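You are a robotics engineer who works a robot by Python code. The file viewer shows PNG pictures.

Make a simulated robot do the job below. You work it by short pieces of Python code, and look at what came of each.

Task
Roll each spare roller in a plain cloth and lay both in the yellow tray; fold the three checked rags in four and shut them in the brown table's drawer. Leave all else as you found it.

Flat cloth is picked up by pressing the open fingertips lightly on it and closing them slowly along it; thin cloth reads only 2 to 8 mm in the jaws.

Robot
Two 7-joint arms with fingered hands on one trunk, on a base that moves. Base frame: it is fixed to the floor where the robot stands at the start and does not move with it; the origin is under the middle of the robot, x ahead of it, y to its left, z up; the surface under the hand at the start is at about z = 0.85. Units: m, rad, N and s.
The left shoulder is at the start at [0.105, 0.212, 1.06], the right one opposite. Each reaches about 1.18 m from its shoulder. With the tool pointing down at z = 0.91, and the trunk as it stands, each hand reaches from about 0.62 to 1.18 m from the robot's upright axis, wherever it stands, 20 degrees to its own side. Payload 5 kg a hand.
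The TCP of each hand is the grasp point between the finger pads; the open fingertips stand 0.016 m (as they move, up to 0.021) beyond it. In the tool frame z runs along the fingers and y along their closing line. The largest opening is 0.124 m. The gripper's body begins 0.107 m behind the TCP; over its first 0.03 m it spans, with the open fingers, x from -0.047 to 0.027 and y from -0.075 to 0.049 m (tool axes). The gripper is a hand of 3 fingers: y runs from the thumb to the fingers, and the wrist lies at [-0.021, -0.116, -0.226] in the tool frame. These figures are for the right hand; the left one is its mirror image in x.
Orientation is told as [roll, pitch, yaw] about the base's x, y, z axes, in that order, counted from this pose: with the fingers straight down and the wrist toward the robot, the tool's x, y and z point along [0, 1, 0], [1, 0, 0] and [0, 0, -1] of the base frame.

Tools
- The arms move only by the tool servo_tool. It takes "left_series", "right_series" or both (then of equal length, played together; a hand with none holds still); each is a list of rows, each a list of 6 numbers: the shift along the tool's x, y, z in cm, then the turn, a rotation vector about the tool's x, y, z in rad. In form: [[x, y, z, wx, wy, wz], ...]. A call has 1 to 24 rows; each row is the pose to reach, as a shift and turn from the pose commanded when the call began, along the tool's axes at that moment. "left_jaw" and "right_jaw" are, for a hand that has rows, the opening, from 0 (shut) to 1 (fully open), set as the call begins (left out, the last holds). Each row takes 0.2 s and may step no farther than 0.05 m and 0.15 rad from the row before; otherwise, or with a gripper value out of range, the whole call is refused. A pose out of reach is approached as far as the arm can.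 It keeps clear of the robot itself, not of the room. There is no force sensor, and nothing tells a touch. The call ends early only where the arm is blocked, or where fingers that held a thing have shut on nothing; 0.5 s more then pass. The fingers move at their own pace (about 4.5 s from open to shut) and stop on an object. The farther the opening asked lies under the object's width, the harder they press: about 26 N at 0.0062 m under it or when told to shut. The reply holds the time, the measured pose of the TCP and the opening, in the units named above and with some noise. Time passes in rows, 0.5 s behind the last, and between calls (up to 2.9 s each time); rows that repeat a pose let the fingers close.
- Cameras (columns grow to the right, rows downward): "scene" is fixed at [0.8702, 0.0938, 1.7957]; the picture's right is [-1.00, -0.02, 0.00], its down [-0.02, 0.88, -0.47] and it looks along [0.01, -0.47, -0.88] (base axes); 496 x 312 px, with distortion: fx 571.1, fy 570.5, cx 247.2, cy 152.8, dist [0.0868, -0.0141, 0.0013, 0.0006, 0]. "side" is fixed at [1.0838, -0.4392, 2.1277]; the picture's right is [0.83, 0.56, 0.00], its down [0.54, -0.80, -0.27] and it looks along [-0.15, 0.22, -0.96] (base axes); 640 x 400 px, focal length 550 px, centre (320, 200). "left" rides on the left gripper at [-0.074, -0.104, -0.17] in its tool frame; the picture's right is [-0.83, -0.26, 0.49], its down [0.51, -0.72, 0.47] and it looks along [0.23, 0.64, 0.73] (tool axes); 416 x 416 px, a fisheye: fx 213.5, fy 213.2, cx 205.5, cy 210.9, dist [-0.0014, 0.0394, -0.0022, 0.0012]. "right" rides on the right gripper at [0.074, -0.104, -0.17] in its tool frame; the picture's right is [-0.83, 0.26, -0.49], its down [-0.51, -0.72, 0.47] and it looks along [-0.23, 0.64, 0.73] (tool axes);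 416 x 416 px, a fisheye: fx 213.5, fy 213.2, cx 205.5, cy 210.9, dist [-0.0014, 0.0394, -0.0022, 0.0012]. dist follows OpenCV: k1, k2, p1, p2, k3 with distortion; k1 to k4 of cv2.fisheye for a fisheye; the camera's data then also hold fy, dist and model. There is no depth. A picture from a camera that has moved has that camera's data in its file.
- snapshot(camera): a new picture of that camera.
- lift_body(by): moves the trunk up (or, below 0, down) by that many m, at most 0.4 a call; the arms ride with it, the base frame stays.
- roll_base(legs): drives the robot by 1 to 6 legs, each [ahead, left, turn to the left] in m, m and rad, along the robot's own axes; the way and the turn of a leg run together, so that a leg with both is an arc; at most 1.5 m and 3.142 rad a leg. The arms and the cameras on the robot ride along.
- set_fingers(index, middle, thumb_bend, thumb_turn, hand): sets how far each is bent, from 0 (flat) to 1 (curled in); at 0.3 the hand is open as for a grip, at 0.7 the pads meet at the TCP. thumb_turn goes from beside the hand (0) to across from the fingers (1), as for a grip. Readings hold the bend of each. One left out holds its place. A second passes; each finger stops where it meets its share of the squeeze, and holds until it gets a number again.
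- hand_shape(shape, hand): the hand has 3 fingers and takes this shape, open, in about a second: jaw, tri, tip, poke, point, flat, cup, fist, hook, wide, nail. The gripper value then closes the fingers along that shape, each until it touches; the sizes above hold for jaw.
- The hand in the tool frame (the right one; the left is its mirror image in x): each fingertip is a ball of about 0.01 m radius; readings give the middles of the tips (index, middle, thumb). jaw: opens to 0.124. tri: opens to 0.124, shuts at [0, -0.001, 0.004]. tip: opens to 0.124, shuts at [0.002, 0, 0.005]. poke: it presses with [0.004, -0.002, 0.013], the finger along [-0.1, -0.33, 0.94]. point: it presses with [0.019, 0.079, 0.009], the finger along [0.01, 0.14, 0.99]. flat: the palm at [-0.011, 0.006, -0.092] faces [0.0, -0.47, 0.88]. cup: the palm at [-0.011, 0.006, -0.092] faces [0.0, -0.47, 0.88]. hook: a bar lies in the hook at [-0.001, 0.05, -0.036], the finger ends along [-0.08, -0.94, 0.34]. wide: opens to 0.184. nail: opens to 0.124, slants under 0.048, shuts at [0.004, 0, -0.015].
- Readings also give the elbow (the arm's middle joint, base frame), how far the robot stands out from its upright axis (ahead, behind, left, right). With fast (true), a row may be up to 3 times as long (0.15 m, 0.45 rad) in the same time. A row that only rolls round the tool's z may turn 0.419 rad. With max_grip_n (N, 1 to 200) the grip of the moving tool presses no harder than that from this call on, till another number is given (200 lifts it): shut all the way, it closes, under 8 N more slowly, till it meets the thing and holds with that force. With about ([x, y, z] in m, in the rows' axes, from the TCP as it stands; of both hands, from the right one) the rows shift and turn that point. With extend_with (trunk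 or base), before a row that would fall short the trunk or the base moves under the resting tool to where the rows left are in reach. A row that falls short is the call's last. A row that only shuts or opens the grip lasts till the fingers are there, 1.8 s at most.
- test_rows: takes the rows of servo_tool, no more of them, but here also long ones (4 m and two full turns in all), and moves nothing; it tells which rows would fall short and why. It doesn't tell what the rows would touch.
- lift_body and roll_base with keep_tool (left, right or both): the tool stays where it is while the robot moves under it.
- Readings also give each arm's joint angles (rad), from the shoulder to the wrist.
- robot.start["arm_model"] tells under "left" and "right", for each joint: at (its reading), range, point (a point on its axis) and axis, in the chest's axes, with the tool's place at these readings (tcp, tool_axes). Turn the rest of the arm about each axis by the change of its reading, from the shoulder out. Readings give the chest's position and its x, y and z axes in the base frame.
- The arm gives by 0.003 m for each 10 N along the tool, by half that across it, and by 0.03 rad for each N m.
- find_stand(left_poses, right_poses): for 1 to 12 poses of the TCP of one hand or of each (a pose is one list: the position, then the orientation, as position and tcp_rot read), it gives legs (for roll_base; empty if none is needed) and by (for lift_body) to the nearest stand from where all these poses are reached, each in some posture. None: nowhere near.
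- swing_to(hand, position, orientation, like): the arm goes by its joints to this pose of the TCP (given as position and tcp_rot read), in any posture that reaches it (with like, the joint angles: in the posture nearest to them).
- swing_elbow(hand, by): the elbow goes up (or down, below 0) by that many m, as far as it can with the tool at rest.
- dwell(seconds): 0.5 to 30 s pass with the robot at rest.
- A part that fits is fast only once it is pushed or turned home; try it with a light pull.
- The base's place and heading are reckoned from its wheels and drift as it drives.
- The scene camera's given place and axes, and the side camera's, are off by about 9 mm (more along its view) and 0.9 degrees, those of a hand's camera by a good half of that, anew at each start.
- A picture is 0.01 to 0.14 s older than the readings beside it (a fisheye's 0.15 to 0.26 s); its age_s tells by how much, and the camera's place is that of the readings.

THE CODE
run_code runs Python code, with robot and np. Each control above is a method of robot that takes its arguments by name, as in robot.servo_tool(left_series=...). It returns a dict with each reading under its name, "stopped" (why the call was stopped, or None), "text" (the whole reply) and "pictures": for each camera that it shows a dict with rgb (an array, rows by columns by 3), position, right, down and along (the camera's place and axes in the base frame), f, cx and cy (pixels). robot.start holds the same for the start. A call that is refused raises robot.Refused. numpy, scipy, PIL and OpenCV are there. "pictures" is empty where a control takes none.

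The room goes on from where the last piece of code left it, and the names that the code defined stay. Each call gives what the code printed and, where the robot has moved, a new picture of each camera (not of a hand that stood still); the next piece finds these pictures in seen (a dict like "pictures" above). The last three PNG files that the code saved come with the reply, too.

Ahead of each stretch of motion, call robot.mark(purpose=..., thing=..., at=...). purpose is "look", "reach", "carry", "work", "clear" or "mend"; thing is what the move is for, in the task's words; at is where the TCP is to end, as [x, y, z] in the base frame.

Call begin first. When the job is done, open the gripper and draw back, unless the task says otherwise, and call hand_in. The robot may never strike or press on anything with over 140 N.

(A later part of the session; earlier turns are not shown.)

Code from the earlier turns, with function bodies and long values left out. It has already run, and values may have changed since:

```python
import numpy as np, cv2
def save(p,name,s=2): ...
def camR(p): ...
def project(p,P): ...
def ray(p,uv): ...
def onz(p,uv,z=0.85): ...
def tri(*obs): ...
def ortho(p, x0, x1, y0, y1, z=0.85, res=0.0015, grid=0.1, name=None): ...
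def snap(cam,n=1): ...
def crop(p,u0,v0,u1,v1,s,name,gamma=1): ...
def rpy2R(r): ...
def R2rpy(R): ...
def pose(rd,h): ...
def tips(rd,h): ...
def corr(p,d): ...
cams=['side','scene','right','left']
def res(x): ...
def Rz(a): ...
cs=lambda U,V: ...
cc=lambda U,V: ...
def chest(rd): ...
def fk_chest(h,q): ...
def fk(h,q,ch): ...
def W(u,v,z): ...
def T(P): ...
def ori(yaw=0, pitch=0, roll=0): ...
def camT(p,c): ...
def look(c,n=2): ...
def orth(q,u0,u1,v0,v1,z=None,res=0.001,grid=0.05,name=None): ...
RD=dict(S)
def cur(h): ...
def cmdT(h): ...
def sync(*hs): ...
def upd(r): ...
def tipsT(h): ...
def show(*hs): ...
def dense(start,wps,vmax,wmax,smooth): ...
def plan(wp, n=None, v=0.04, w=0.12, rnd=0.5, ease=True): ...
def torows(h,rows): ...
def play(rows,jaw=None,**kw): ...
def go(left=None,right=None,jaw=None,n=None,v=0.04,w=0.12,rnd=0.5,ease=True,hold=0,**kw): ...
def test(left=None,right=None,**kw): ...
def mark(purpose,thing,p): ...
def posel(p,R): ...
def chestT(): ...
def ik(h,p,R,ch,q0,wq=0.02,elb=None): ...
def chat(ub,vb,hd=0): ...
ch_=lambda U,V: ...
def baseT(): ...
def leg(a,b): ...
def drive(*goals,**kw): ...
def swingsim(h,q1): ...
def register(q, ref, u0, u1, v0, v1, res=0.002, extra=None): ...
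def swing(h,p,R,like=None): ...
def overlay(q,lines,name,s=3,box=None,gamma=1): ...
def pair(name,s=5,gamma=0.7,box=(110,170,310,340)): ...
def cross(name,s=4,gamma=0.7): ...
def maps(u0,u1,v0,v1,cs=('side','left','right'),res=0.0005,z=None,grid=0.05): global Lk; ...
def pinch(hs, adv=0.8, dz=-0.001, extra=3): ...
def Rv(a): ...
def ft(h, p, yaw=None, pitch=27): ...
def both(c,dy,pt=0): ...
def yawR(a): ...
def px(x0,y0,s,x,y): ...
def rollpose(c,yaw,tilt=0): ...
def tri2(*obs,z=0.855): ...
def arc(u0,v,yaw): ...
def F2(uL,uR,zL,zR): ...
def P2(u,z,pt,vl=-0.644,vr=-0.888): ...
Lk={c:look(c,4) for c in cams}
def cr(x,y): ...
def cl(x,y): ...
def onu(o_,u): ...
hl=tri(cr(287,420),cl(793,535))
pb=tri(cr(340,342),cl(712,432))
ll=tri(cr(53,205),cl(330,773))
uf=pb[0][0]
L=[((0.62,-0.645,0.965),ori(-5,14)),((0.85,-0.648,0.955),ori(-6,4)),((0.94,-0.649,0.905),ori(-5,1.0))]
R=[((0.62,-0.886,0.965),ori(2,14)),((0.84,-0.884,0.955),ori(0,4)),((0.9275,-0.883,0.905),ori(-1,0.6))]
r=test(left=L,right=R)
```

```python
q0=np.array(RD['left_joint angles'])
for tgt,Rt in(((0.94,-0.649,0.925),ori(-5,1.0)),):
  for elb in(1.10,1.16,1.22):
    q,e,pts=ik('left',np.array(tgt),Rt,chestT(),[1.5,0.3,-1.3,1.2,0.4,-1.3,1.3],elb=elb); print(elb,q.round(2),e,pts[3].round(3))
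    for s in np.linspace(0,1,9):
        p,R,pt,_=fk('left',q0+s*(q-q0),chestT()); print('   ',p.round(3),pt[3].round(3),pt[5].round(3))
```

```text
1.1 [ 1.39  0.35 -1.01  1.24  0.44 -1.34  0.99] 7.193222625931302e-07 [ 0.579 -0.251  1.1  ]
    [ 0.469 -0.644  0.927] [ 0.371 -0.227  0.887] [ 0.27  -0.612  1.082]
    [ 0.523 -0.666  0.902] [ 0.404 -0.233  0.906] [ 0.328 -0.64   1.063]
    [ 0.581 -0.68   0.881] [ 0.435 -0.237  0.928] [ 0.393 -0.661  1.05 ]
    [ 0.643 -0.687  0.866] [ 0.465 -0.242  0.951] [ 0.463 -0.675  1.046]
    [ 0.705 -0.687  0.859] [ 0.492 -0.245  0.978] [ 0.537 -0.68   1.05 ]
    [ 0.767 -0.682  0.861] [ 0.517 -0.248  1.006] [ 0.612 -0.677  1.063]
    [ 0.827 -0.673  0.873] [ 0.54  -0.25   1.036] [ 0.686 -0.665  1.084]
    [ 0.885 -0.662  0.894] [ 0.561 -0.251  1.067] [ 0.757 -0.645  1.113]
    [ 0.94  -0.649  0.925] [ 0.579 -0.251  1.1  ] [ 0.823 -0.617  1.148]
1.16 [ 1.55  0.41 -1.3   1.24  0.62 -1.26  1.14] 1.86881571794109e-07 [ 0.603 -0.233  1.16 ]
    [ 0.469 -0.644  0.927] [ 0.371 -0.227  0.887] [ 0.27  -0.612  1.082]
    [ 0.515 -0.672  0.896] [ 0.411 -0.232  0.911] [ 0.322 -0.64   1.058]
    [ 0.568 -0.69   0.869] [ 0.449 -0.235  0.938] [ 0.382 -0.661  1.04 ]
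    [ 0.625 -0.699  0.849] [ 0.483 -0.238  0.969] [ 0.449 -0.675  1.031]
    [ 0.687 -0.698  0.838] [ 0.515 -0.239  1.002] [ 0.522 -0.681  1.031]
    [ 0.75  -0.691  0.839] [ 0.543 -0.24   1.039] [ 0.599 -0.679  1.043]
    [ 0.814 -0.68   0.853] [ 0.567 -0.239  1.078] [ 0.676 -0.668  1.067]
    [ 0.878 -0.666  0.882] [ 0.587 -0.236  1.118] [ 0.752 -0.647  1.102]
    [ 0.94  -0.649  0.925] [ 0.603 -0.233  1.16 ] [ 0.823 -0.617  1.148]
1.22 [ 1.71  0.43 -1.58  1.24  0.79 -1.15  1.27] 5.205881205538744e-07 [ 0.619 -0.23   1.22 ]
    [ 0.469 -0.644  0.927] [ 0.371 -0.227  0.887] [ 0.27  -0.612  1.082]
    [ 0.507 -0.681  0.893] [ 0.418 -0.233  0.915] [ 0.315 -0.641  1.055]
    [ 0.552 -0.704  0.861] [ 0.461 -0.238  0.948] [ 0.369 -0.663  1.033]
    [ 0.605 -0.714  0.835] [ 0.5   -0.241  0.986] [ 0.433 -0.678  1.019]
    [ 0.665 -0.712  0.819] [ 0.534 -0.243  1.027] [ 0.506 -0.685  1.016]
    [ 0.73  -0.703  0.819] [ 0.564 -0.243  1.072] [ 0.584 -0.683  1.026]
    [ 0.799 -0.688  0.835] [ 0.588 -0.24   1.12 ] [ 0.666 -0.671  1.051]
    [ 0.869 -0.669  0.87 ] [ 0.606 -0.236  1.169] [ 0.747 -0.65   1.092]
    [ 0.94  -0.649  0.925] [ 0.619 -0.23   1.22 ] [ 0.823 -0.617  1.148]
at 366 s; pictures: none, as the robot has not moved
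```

```python
def predict(h,wps,q=None,ch=None,n=None,step=2):
    rows=plan({h:wps},n=n)[h]; q=np.array(RD[h+'_joint angles']) if q is None else q; ch=ch or chestT()
    for i,(p,R) in enumerate(rows):
        q,e,pts=ik(h,p,R,ch,q)
        if i%step==0 or i==len(rows)-1: print('  ',p.round(3),'elbow',pts[3].round(3),'q',q.round(2),'err %.4f'%e)
    return q
L=[((0.50,-0.63,1.02),ori(-25,18)),((0.64,-0.635,1.03),ori(-25,10)),((0.85,-0.648,0.97),ori(-10,4)),((0.94,-0.649,0.905),ori(-5,1.0))]
predict('left',L)
```

```text
[ 0.474 -0.642  0.937] elbow [ 0.377 -0.222  0.891] q [ 0.78  0.27 -1.23  2.3  -0.62 -1.99  1.15] err 0.0000
   [ 0.49  -0.635  0.989] elbow [ 0.413 -0.202  0.914] q [ 0.85  0.33 -1.1   2.42 -0.33 -1.92  1.  ] err 0.0000
   [ 0.535 -0.631  1.022] elbow [ 0.446 -0.191  0.939] q [ 0.91  0.37 -0.92  2.41 -0.03 -1.85  0.9 ] err 0.0000
   [ 0.613 -0.634  1.027] elbow [ 0.472 -0.192  0.961] q [ 0.97  0.38 -0.79  2.26  0.15 -1.78  0.83] err 0.0000
   [ 0.689 -0.638  1.016] elbow [ 0.488 -0.202  0.976] q [ 1.03  0.37 -0.73  2.07  0.21 -1.72  0.8 ] err 0.0000
   [ 0.764 -0.643  0.994] elbow [ 0.502 -0.22   0.989] q [ 1.07  0.34 -0.71  1.87  0.21 -1.65  0.8 ] err 0.0000
   [ 0.839 -0.647  0.971] elbow [ 0.518 -0.246  1.006] q [ 1.14  0.29 -0.69  1.63  0.2  -1.57  0.8 ] err 0.0000
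   [ 0.905 -0.649  0.93 ] elbow [ 0.529 -0.274  1.022] q [ 1.19  0.25 -0.68  1.38  0.19 -1.45  0.79] err 0.0000
   [ 0.94  -0.649  0.905] elbow [ 0.536 -0.293  1.034] q [ 1.23  0.21 -0.68  1.22  0.19 -1.38  0.79] err 0.0000
at 366 s; pictures: none, as the robot has not moved
```

```python
mark('reach','blue checked rag',(0.933,-0.766,0.90))
go(left=[((0.475,-0.645,0.99),ori(-14,17)),((0.50,-0.645,1.03),ori(-30,10))],right=[((0.52,-0.886,0.97),ori(2,18)),((0.60,-0.886,1.0),ori(0,10))],jaw=0.042)
show('left')
upd(robot.swing_elbow(hand='left',by=0.16)); show('left')
B1={c:look(c,3) for c in('left','right')}
assert T(RD['left_elbow'])[2]>1.0
L=[((0.82,-0.648,0.985),ori(-12,4)),((0.94,-0.649,0.905),ori(-5,1.0))]
R=[((0.83,-0.884,0.975),ori(0,4)),((0.9275,-0.883,0.905),ori(-1,0.6))]
go(left=L,right=R)
show()
maps(0.6,1.12,-1.25,-0.55,z=0.853,cs=('left','right'),res=0.0007)
orth(B1['right'],0.6,1.0,-1.25,-0.9,z=0.86,res=0.0004,name='o2.png')
```

```text
left T [ 0.5    -0.6444  1.031 ] rpy [  0.1 -10.1 -30. ] err mm [0.  0.6 1. ] rot [-0.    -0.003  0.   ] w 0.0376 bend [0.56, 0.56, 0.58, 1.0] 
   q [0.834, 0.215, -0.813, 2.417, -0.003, -1.948, 0.7] elbow [ 0.405 -0.249  0.908] tips [[-0.0078, 0.031, 0.0049], [0.0154, 0.0308, 0.0043], [-0.0005, -0.0325, 0.004]]
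left T [ 0.5003 -0.6446  1.03  ] rpy [  0.1 -10.  -30. ] err mm [0.3 0.4 0. ] rot [ 0.001 -0.001  0.   ] w 0.0376 bend [0.56, 0.56, 0.58, 1.0] 
   q [1.271, 0.476, -1.203, 2.417, 0.332, -1.862, 1.241] elbow [ 0.551 -0.182  1.058] tips [[-0.0078, 0.031, 0.0049], [0.0154, 0.0308, 0.0043], [-0.0005, -0.0325, 0.004]]
left T [ 0.9395 -0.6475  0.906 ] rpy [ 0.  -1.1 -5.2] err mm [-0.5  1.5  1. ] rot [-0.    -0.002 -0.003] w 0.0376 bend [0.56, 0.56, 0.58, 1.0] 
   q [1.393, 0.354, -1.049, 1.229, 0.449, -1.306, 1.009] elbow [ 0.578 -0.247  1.1  ] tips [[-0.0078, 0.031, 0.0049], [0.0154, 0.0308, 0.0043], [-0.0005, -0.0325, 0.004]]
right T [ 0.9267 -0.8822  0.9053] rpy [ 0.  -0.5 -0.7] err mm [-0.8  0.8  0.3] rot [0.    0.001 0.005] w 0.0409 bend [0.56, 0.57, 0.57, 1.0] 
   q [1.499, 0.344, -1.056, 0.871, 0.974, -0.929, 0.115] elbow [ 0.366 -0.906  1.143] tips [[0.0077, 0.0305, 0.0054], [-0.0167, 0.0313, 0.0047], [0.0003, -0.0303, 0.0031]]
at 373 s; pictures: scene, right, left, side, o0.png, o1.png, o2.png
```

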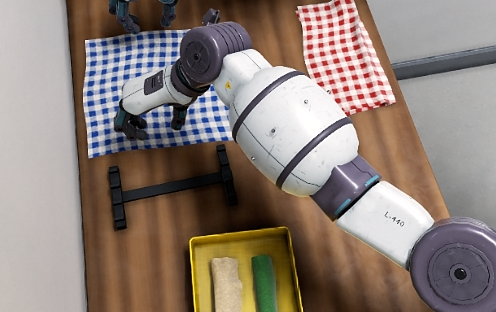

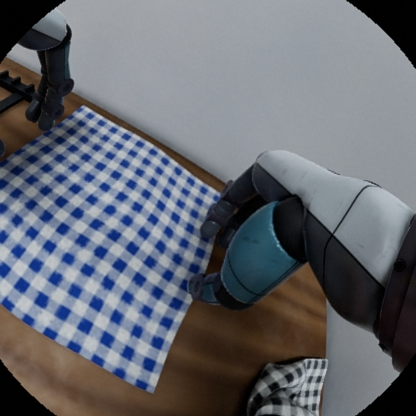

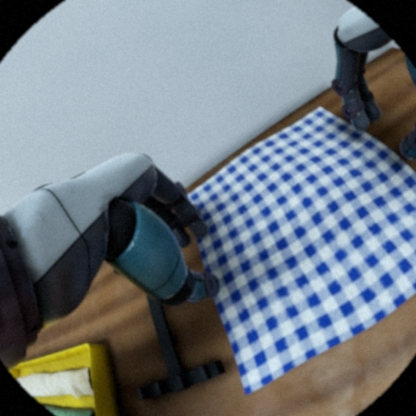

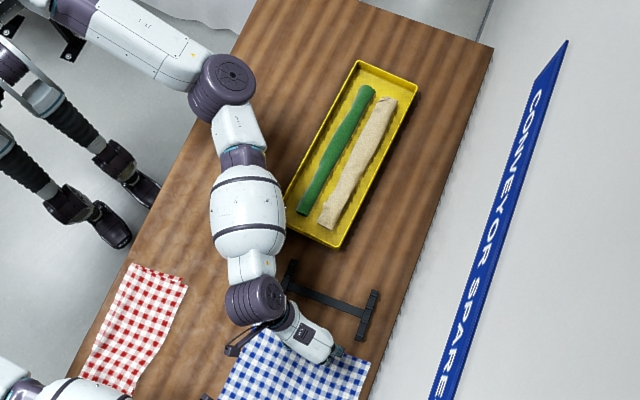

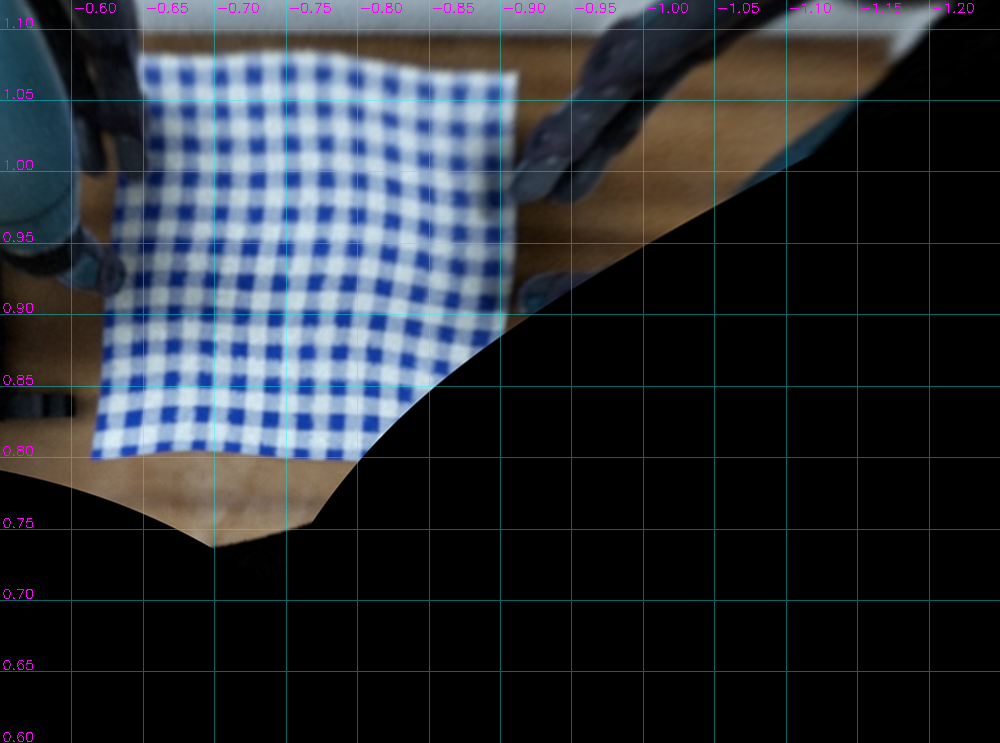

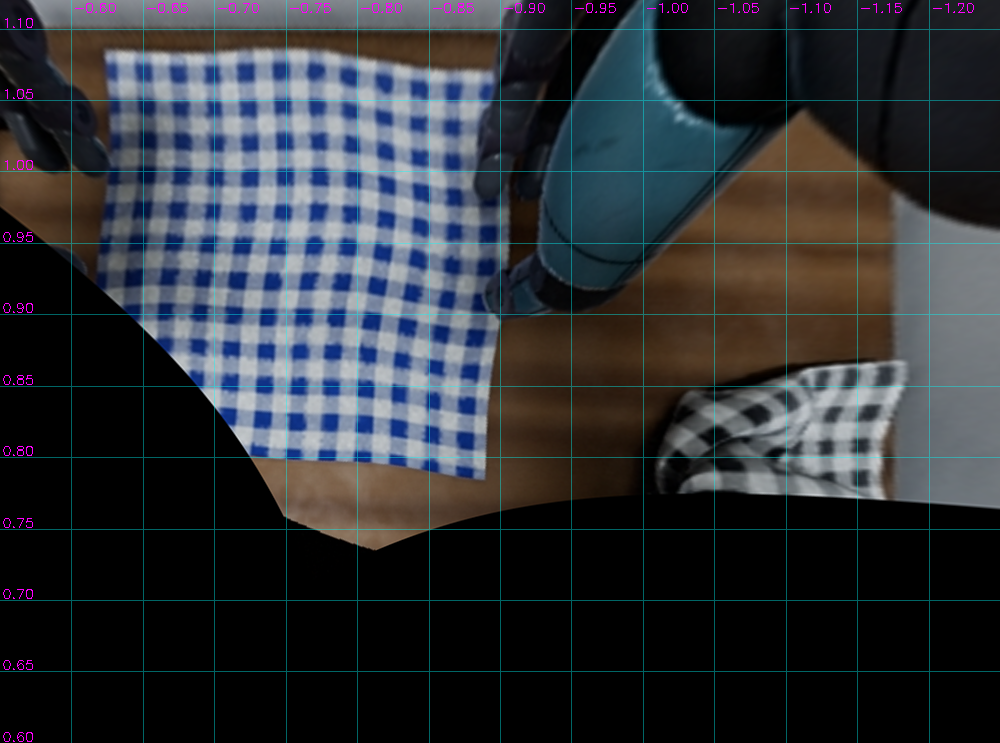

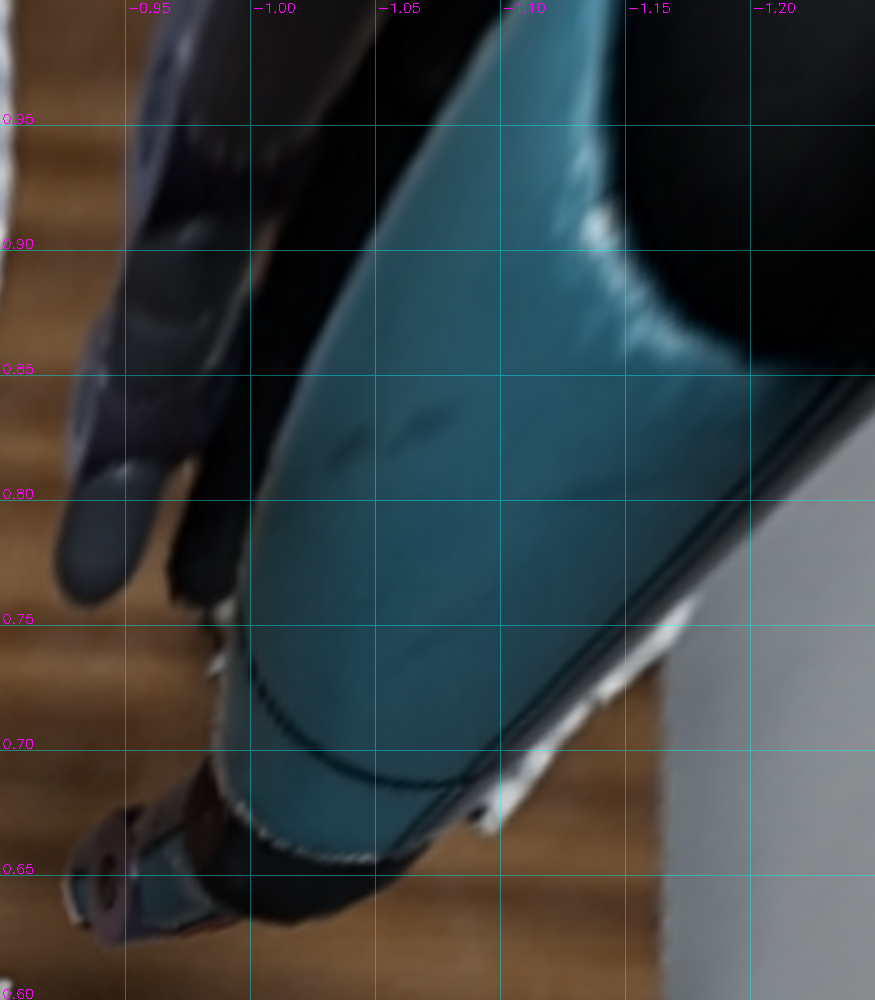

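```python
PL=np.array([0.943,-0.650,0.8668]); PR=np.array([0.931,-0.881,0.8652]); OL=ori(-5,1.0); OR=ori(-3,0.6)
go(left=[(PL+[0,0,0.008],OL),(PL,OL)],right=[(PR+[0,0,0.008],OR),(PR,OR)],n=5,jaw={'right':0.038})
show(); print(tipsT('left'),tipsT('right'))
```

```text
left T [ 0.9427 -0.6492  0.8713] rpy [ 0.  -1.  -5.2] err mm [-0.3  0.8  4.5] rot [ 0.     0.    -0.003] w 0.0383 bend [0.56, 0.56, 0.58, 1.0] 
   q [1.372, 0.335, -1.07, 1.168, 0.436, -1.243, 1.016] elbow [ 0.573 -0.255  1.09 ] tips [[-0.0078, 0.031, 0.0049], [0.0154, 0.0308, 0.0043], [0.0016, -0.0313, 0.0042]]
right T [ 0.9305 -0.8795  0.8702] rpy [ 0.2 -0.4 -2.8] err mm [-0.5  1.5  5. ] rot [0.003 0.003 0.004] w 0.0398 bend [0.58, 0.58, 0.56, 1.0] 
   q [1.475, 0.304, -1.056, 0.796, 0.942, -0.881, 0.131] elbow [ 0.373 -0.889  1.131] tips [[0.0075, 0.0293, 0.0051], [-0.0164, 0.0286, 0.0052], [-0.0009, -0.0303, 0.0031]]
[[ 0.9729 -0.6598  0.8669]
 [ 0.9748 -0.6366  0.8675]
 [ 0.9117 -0.6448  0.8666]] [[ 0.9602 -0.8735  0.8653]
 [ 0.9583 -0.8973  0.8652]
 [ 0.9002 -0.8789  0.8669]]
at 375 s; pictures: scene, right, left, side
```

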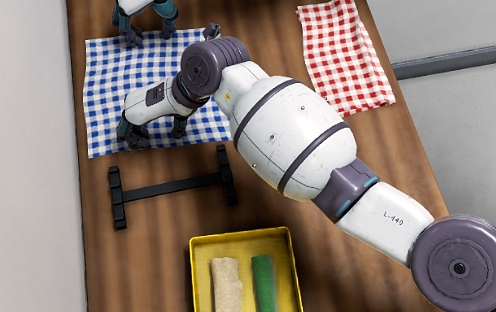

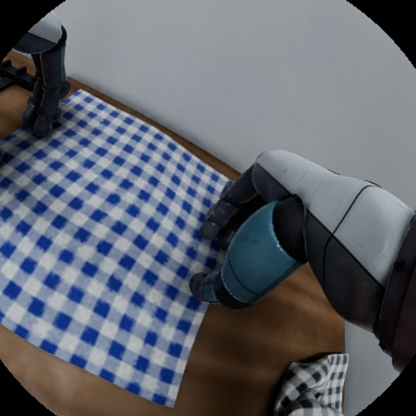

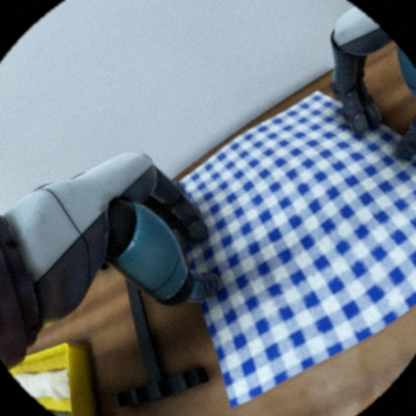

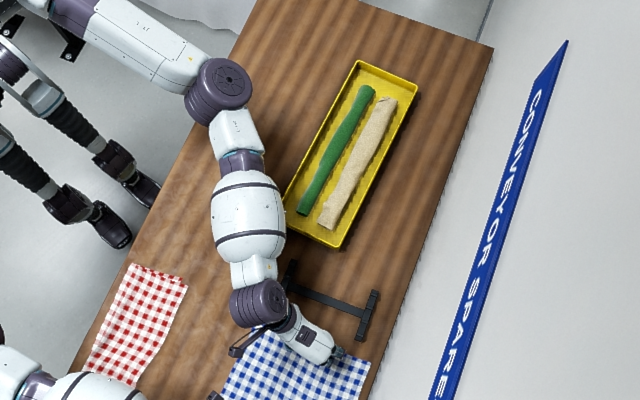

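```python
mark('work','blue checked rag',(0.937,-0.766,0.90))
OR=ori(-3,0.9)
go(left=[(PL+[0,0,0.0003],OL)],right=[(PR+[0,0,0.0005],OR)],n=7,ease=False,jaw=0.0)
show()
maps(0.74,1.12,-1.0,-0.55,z=0.853,cs=('scene','left','right'),res=0.0005)
```

```text
left T [ 0.9422 -0.6501  0.872 ] rpy [-0.1 -1.4 -5.3] err mm [-0.8 -0.1  4.9] rot [-0.003 -0.006 -0.005] w 0.0 bend [0.7, 0.71, 0.7, 1.0] 
   q [1.372, 0.339, -1.07, 1.176, 0.431, -1.243, 1.021] elbow [ 0.573 -0.253  1.089] tips [[-0.0085, 0.0017, 0.005], [0.0167, 0.003, 0.0054], [0.0011, -0.009, 0.0042]]
right T [ 0.9306 -0.8792  0.87  ] rpy [ 0.2 -0.8 -2.8] err mm [-0.4  1.8  4.3] rot [0.003 0.002 0.004] w 0.0 bend [0.71, 0.72, 0.72, 1.0] 
   q [1.471, 0.311, -1.054, 0.81, 0.939, -0.874, 0.138] elbow [ 0.371 -0.89   1.129] tips [[0.0099, 0.0021, 0.0055], [-0.0153, -0.0001, 0.0022], [-0.0015, -0.0054, 0.0015]]
at 378 s; pictures: scene, right, left, side, o0.png, o1.png, o2.png
```

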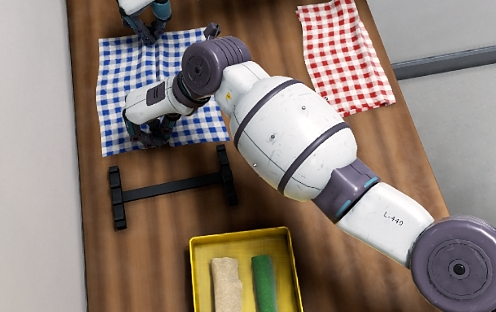

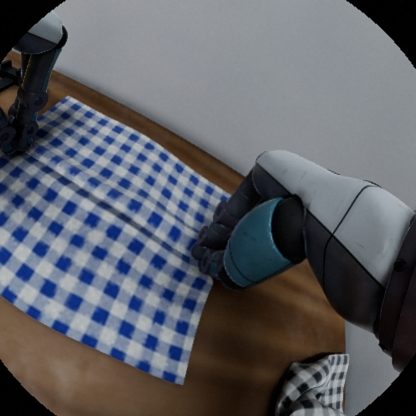

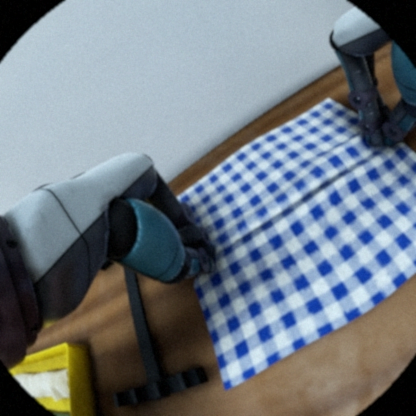

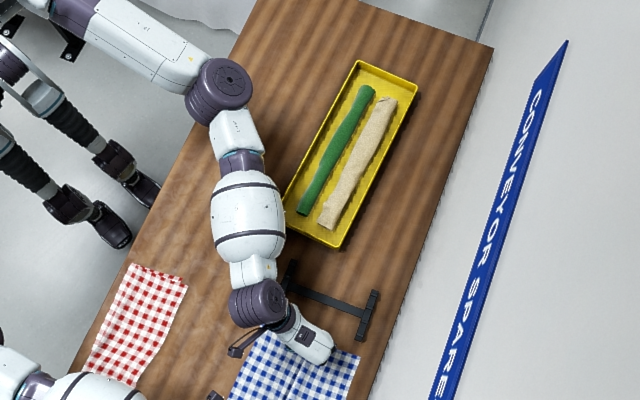

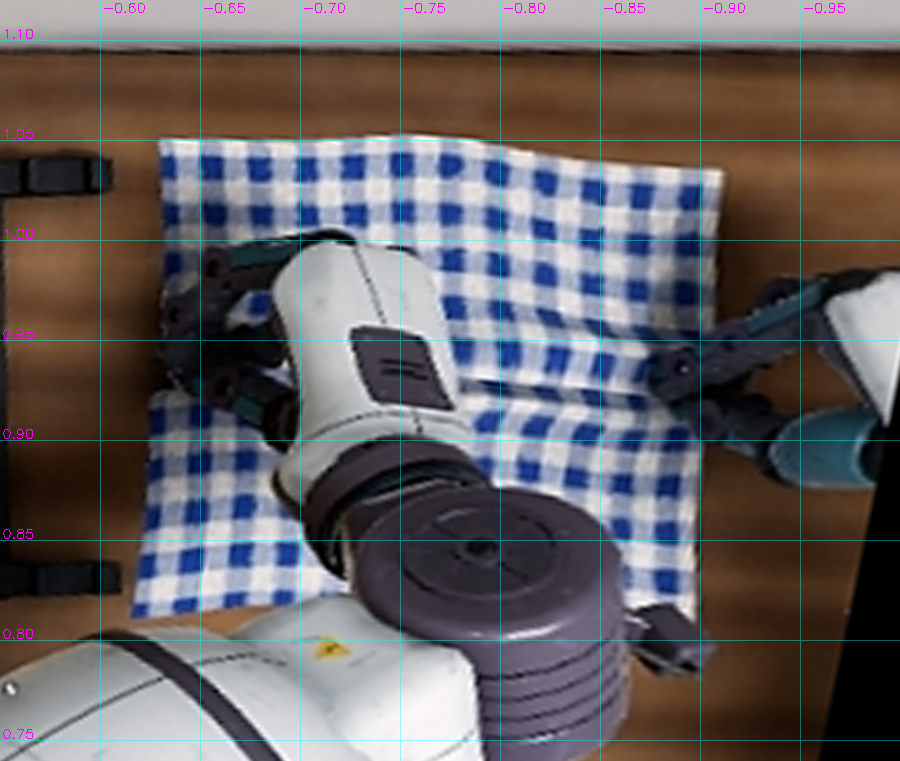

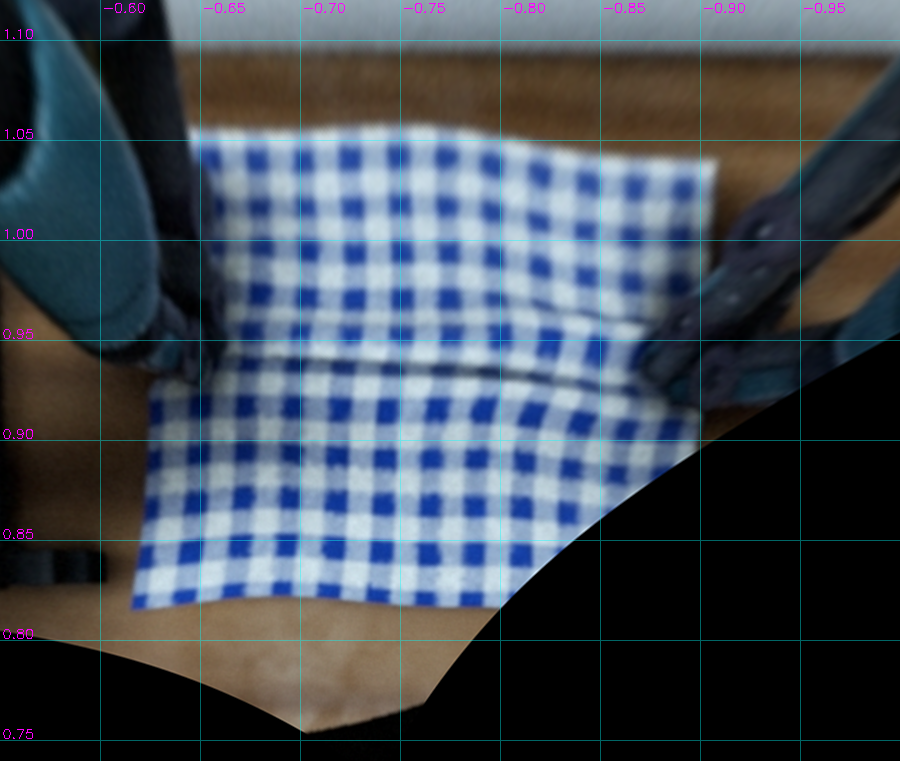

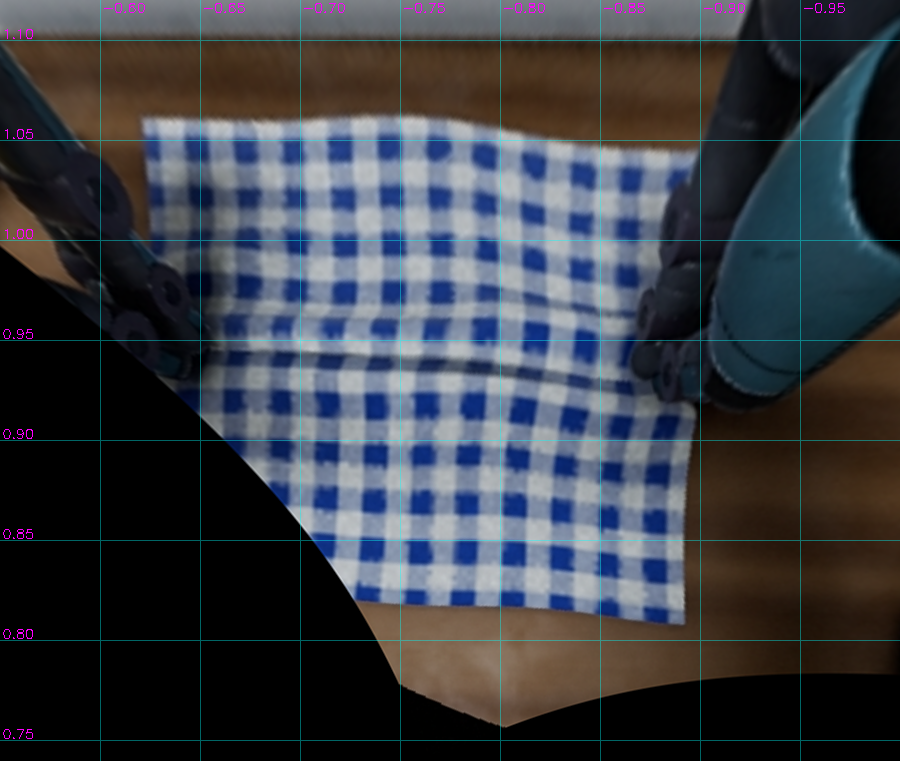

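```python
def P2(u,z,pt,vl=-0.646,vr=-0.885,du=0): return ((u+du,vl,z+0.001),ori(-5,pt)),((u-du,vr,z),ori(-1,pt))
w=[P2(0.935,0.90,1,-0.648,-0.883,0.006),P2(0.915,0.985,4,du=0.003),P2(0.885,1.012,6),P2(0.84,0.995,10),P2(0.765,0.93,20),P2(0.705,0.886,27),P2(0.692,0.879,27)]
r=test(left=[a[0] for a in w],right=[a[1] for a in w],v=0.022)
assert 'fall short' not in r['text']
mark('work','blue checked rag',(0.692,-0.766,0.879))
go(left=[a[0] for a in w],right=[a[1] for a in w],v=0.022,rnd=0.4)
show()
mark('clear','blue checked rag',(0.66,-0.766,0.93))
w=P2(0.690,0.879,27); go(left=[w[0]],right=[w[1]],n=4,jaw=0.026)
w=[P2(0.672,0.895,27),P2(0.665,0.935,20)]; go(left=[a[0] for a in w],right=[a[1] for a in w],n=5)
show()
maps(0.45,0.95,-1.2,-0.55,z=0.855,cs=('scene','left','right'),res=0.0006)
```

```text
20 rows: every row is in reach
left fingertips at the last pose, as now bent (base frame): [[0.817, -0.494, 0.877], [0.815, -0.468, 0.878], [0.805, -0.486, 0.873]]
right fingertips at the last pose, as now bent (base frame): [[0.863, -0.709, 0.876], [0.865, -0.734, 0.877], [0.857, -0.723, 0.876]]
left T [ 0.6918 -0.6456  0.8808] rpy [  0.2 -26.9  -5.2] err mm [-0.2  0.4  0.8] rot [ 0.004  0.001 -0.002] w 0.0 bend [0.7, 0.71, 0.7, 1.0] 
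   q [1.136, 0.487, -1.33, 1.955, -0.236, -1.641, 1.496] elbow [ 0.514 -0.164  1.01 ] tips [[-0.0093, 0.0073, 0.0052], [0.016, 0.0053, 0.0048], [0.0005, -0.0081, 0.0036]]
right T [ 0.6926 -0.8842  0.8798] rpy [ -0.1 -27.   -0.9] err mm [0.6 0.8 0.8] rot [-0.002  0.     0.001] w 0.0 bend [0.72, 0.71, 0.72, 1.0] 
   q [0.895, 0.894, -0.85, 1.834, 0.311, -0.585, 0.764] elbow [ 0.064 -1.036  1.051] tips [[0.0112, 0.001, 0.0037], [-0.0173, 0.0055, 0.0041], [-0.0028, -0.0003, -0.0015]]
left T [ 0.665  -0.6447  0.9362] rpy [  0.1 -20.2  -4.8] err mm [0.  1.3 0.2] rot [ 0.002 -0.003  0.004] w 0.0265 bend [0.62, 0.62, 0.61, 1.0] 
   q [1.173, 0.468, -1.236, 2.059, -0.063, -1.775, 1.41] elbow [ 0.525 -0.176  1.021] tips [[-0.0088, 0.0223, 0.0049], [0.0158, 0.022, 0.0051], [0.0007, -0.0242, 0.0044]]
right T [ 0.665  -0.8842  0.9358] rpy [ -0.2 -19.9  -0.6] err mm [0.  0.8 0.8] rot [-0.004  0.002  0.005] w 0.0275 bend [0.62, 0.62, 0.61, 1.0] 
   q [1.018, 0.976, -0.888, 1.944, 0.545, -0.77, 0.684] elbow [ 0.067 -1.064  1.099] tips [[0.0085, 0.0221, 0.0057], [-0.0154, 0.0231, 0.0041], [-0.0007, -0.0244, 0.003]]
at 386 s; pictures: scene, right, left, side, o0.png, o1.png, o2.png
```

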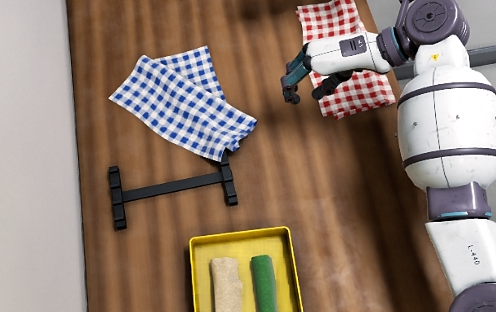

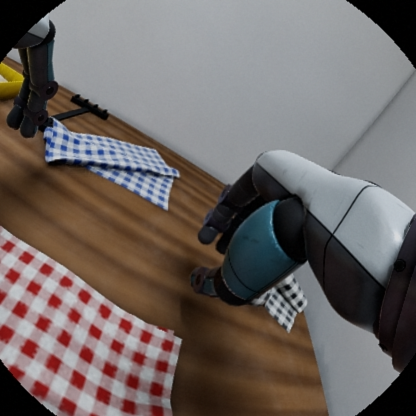

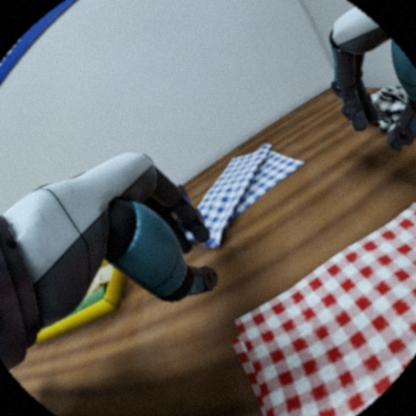

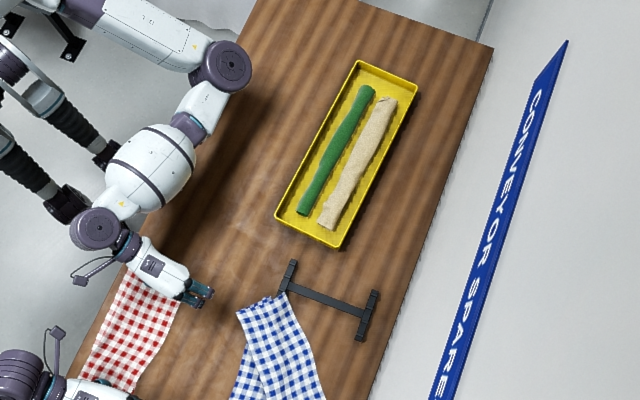

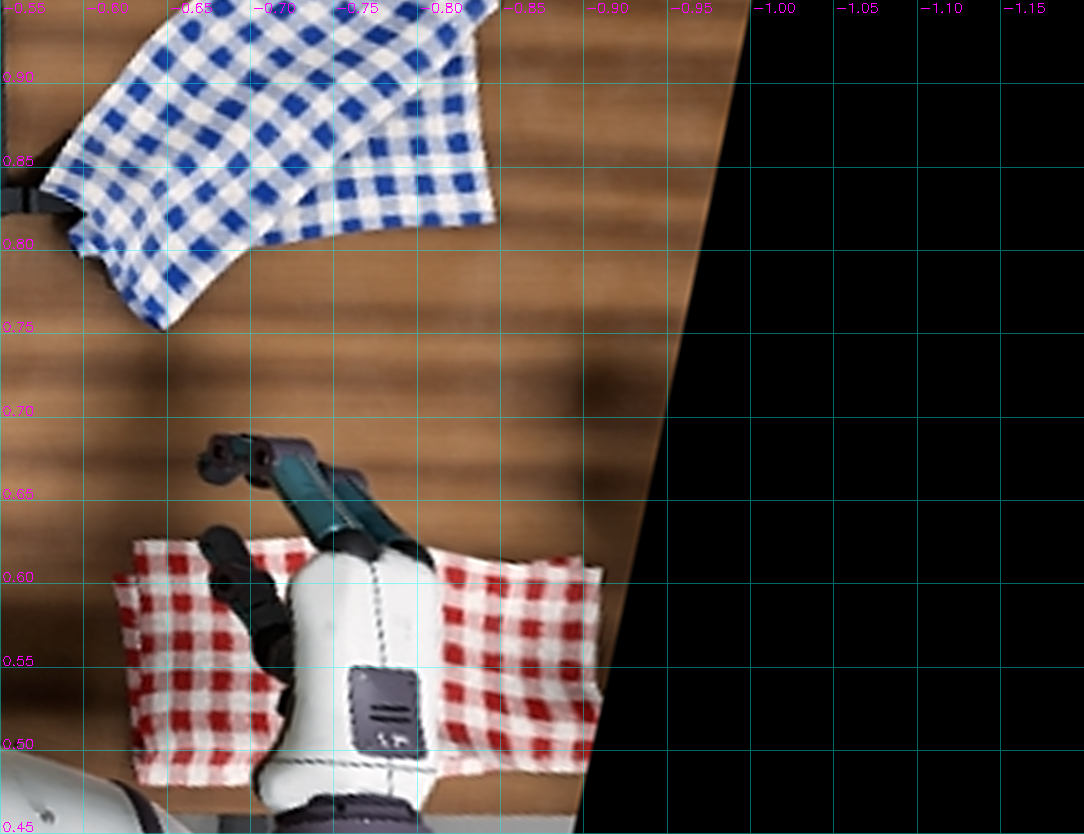

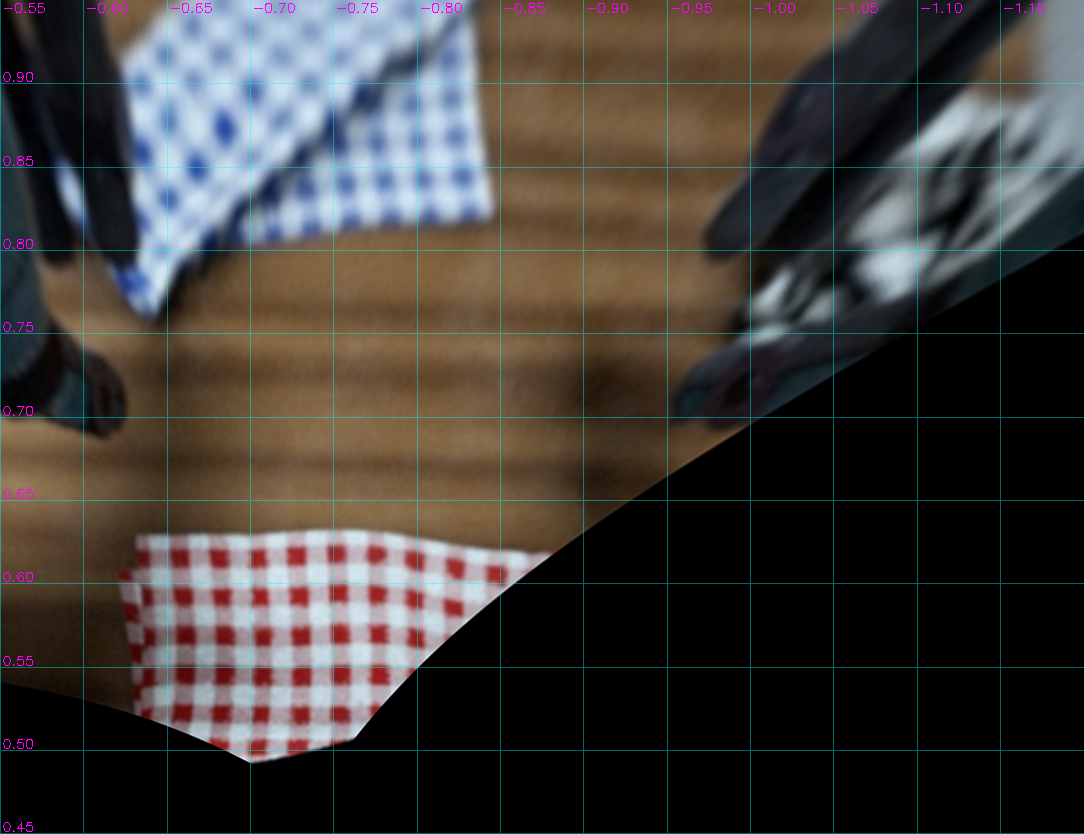

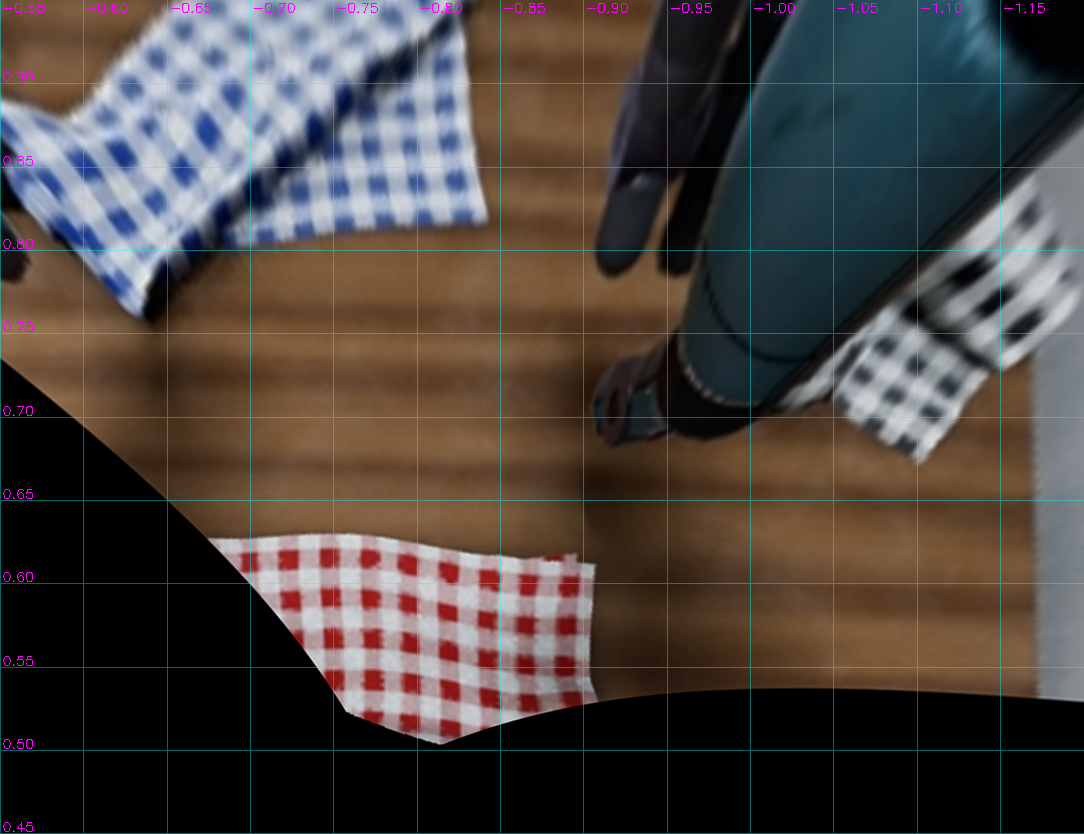

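```python
Lk={c:look(c,4) for c in cams}
orth(Lk['scene'],0.72,1.08,-0.92,-0.52,z=0.858,res=0.0004,name='o0.png')
orth(Lk['side'],0.72,1.08,-0.92,-0.52,z=0.858,res=0.0004,name='o1.png')
crop(Lk['right'],20,90,200,220,6,'a.png',0.8)
```

```text
at 386 s; pictures: o0.png, o1.png, a.png
```

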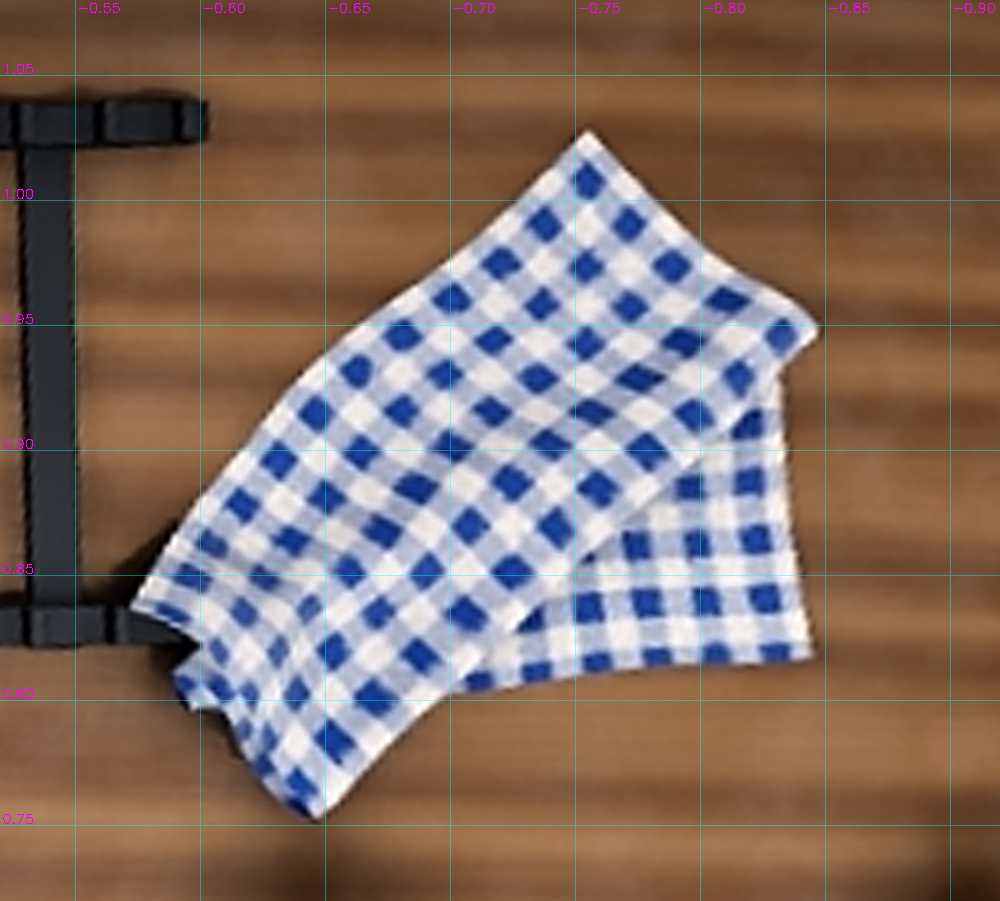

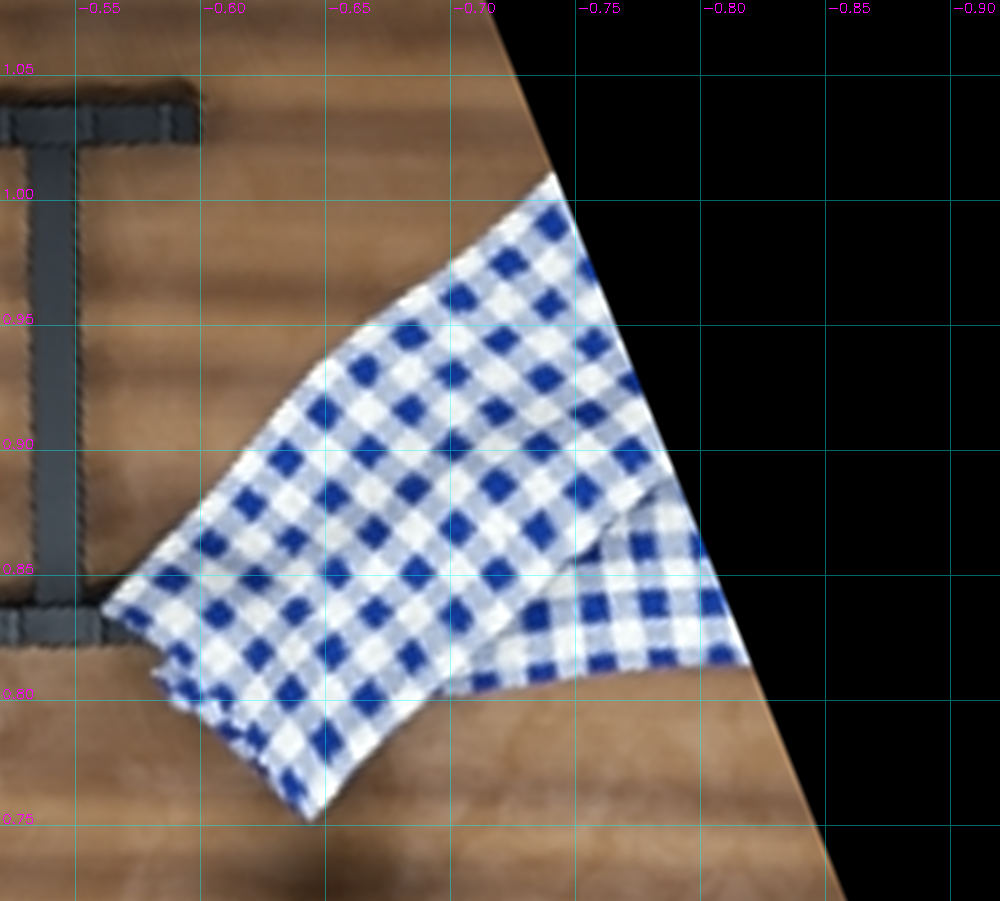

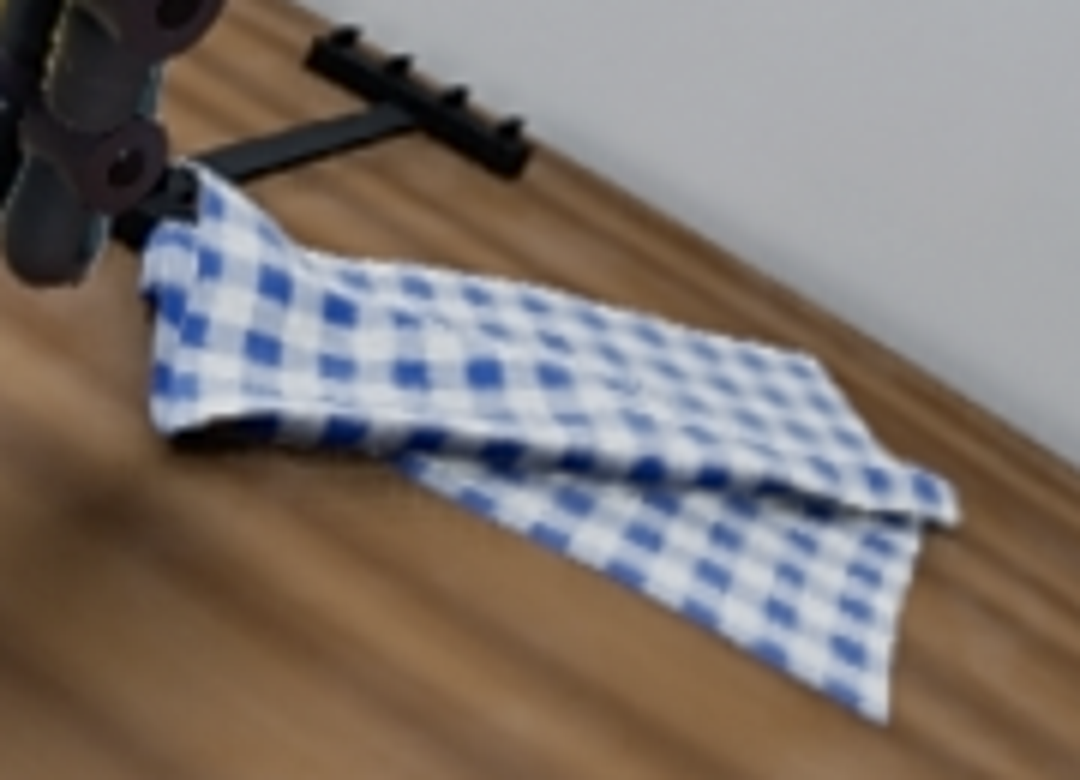

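```python
mark('reach','drawer handle',(0.385,-0.878,0.80))
drive((-0.05,-0.42,-20))
show()
H=np.array([0.428,-0.878,0.773]); Rh=ori(0,65)
R=[((0.45,-0.88,0.94),ori(0,30)),((0.385,-0.879,0.86),ori(0,52)),(H-Rh[:,2]*0.05,Rh)]
r=test(right=R); predict('right',R,step=3)
```

```text
legs [[-0.076, -0.024, -0.008]] now [-0.048 -0.42  -0.353] [0.82, 0.26, 0.48, 0.69]
left T [ 0.5856 -0.6489  0.9353] rpy [  0.1 -20.1  -5.1] err mm [0. 0. 0.] rot [0. 0. 0.] w 0.0265 bend [0.62, 0.62, 0.61, 1.0] 
   q [1.173, 0.468, -1.237, 2.058, -0.065, -1.775, 1.41] elbow [ 0.448 -0.179  1.021] tips [[-0.0088, 0.0223, 0.0049], [0.0158, 0.022, 0.0051], [0.0007, -0.0242, 0.0044]]
right T [ 0.5838 -0.8873  0.9348] rpy [ -0.1 -19.8  -1. ] err mm [0. 0. 0.] rot [0. 0. 0.] w 0.0275 bend [0.62, 0.62, 0.61, 1.0] 
   q [1.018, 0.977, -0.888, 1.944, 0.548, -0.77, 0.682] elbow [-0.017 -1.063  1.099] tips [[0.0085, 0.0221, 0.0057], [-0.0154, 0.0231, 0.0041], [-0.0007, -0.0244, 0.003]]
10 rows: every row is in reach
right fingertips at the last pose, as now bent (base frame): [[0.568, -0.767, 0.813], [0.573, -0.789, 0.814], [0.549, -0.779, 0.772]]
   [ 0.568 -0.886  0.935] elbow [-0.034 -1.066  1.101] q [ 0.98  1.01 -0.87  1.99  0.51 -0.75  0.72] err 0.0000
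   [ 0.457 -0.881  0.933] elbow [-0.164 -1.069  1.126] q [ 0.51  1.2  -0.6   2.21  0.08 -0.54  1.06] err 0.0000
   [ 0.393 -0.879  0.864] elbow [-0.295 -0.883  0.965] q [-0.1   0.7  -0.04  2.1  -0.42 -0.01  1.02] err 0.0000
   [ 0.383 -0.878  0.794] elbow [-0.271 -0.738  0.887] q [-0.08  0.34  0.1   1.82 -0.42  0.51  0.78] err 0.0000
at 387 s; pictures: scene, right, left, side
```

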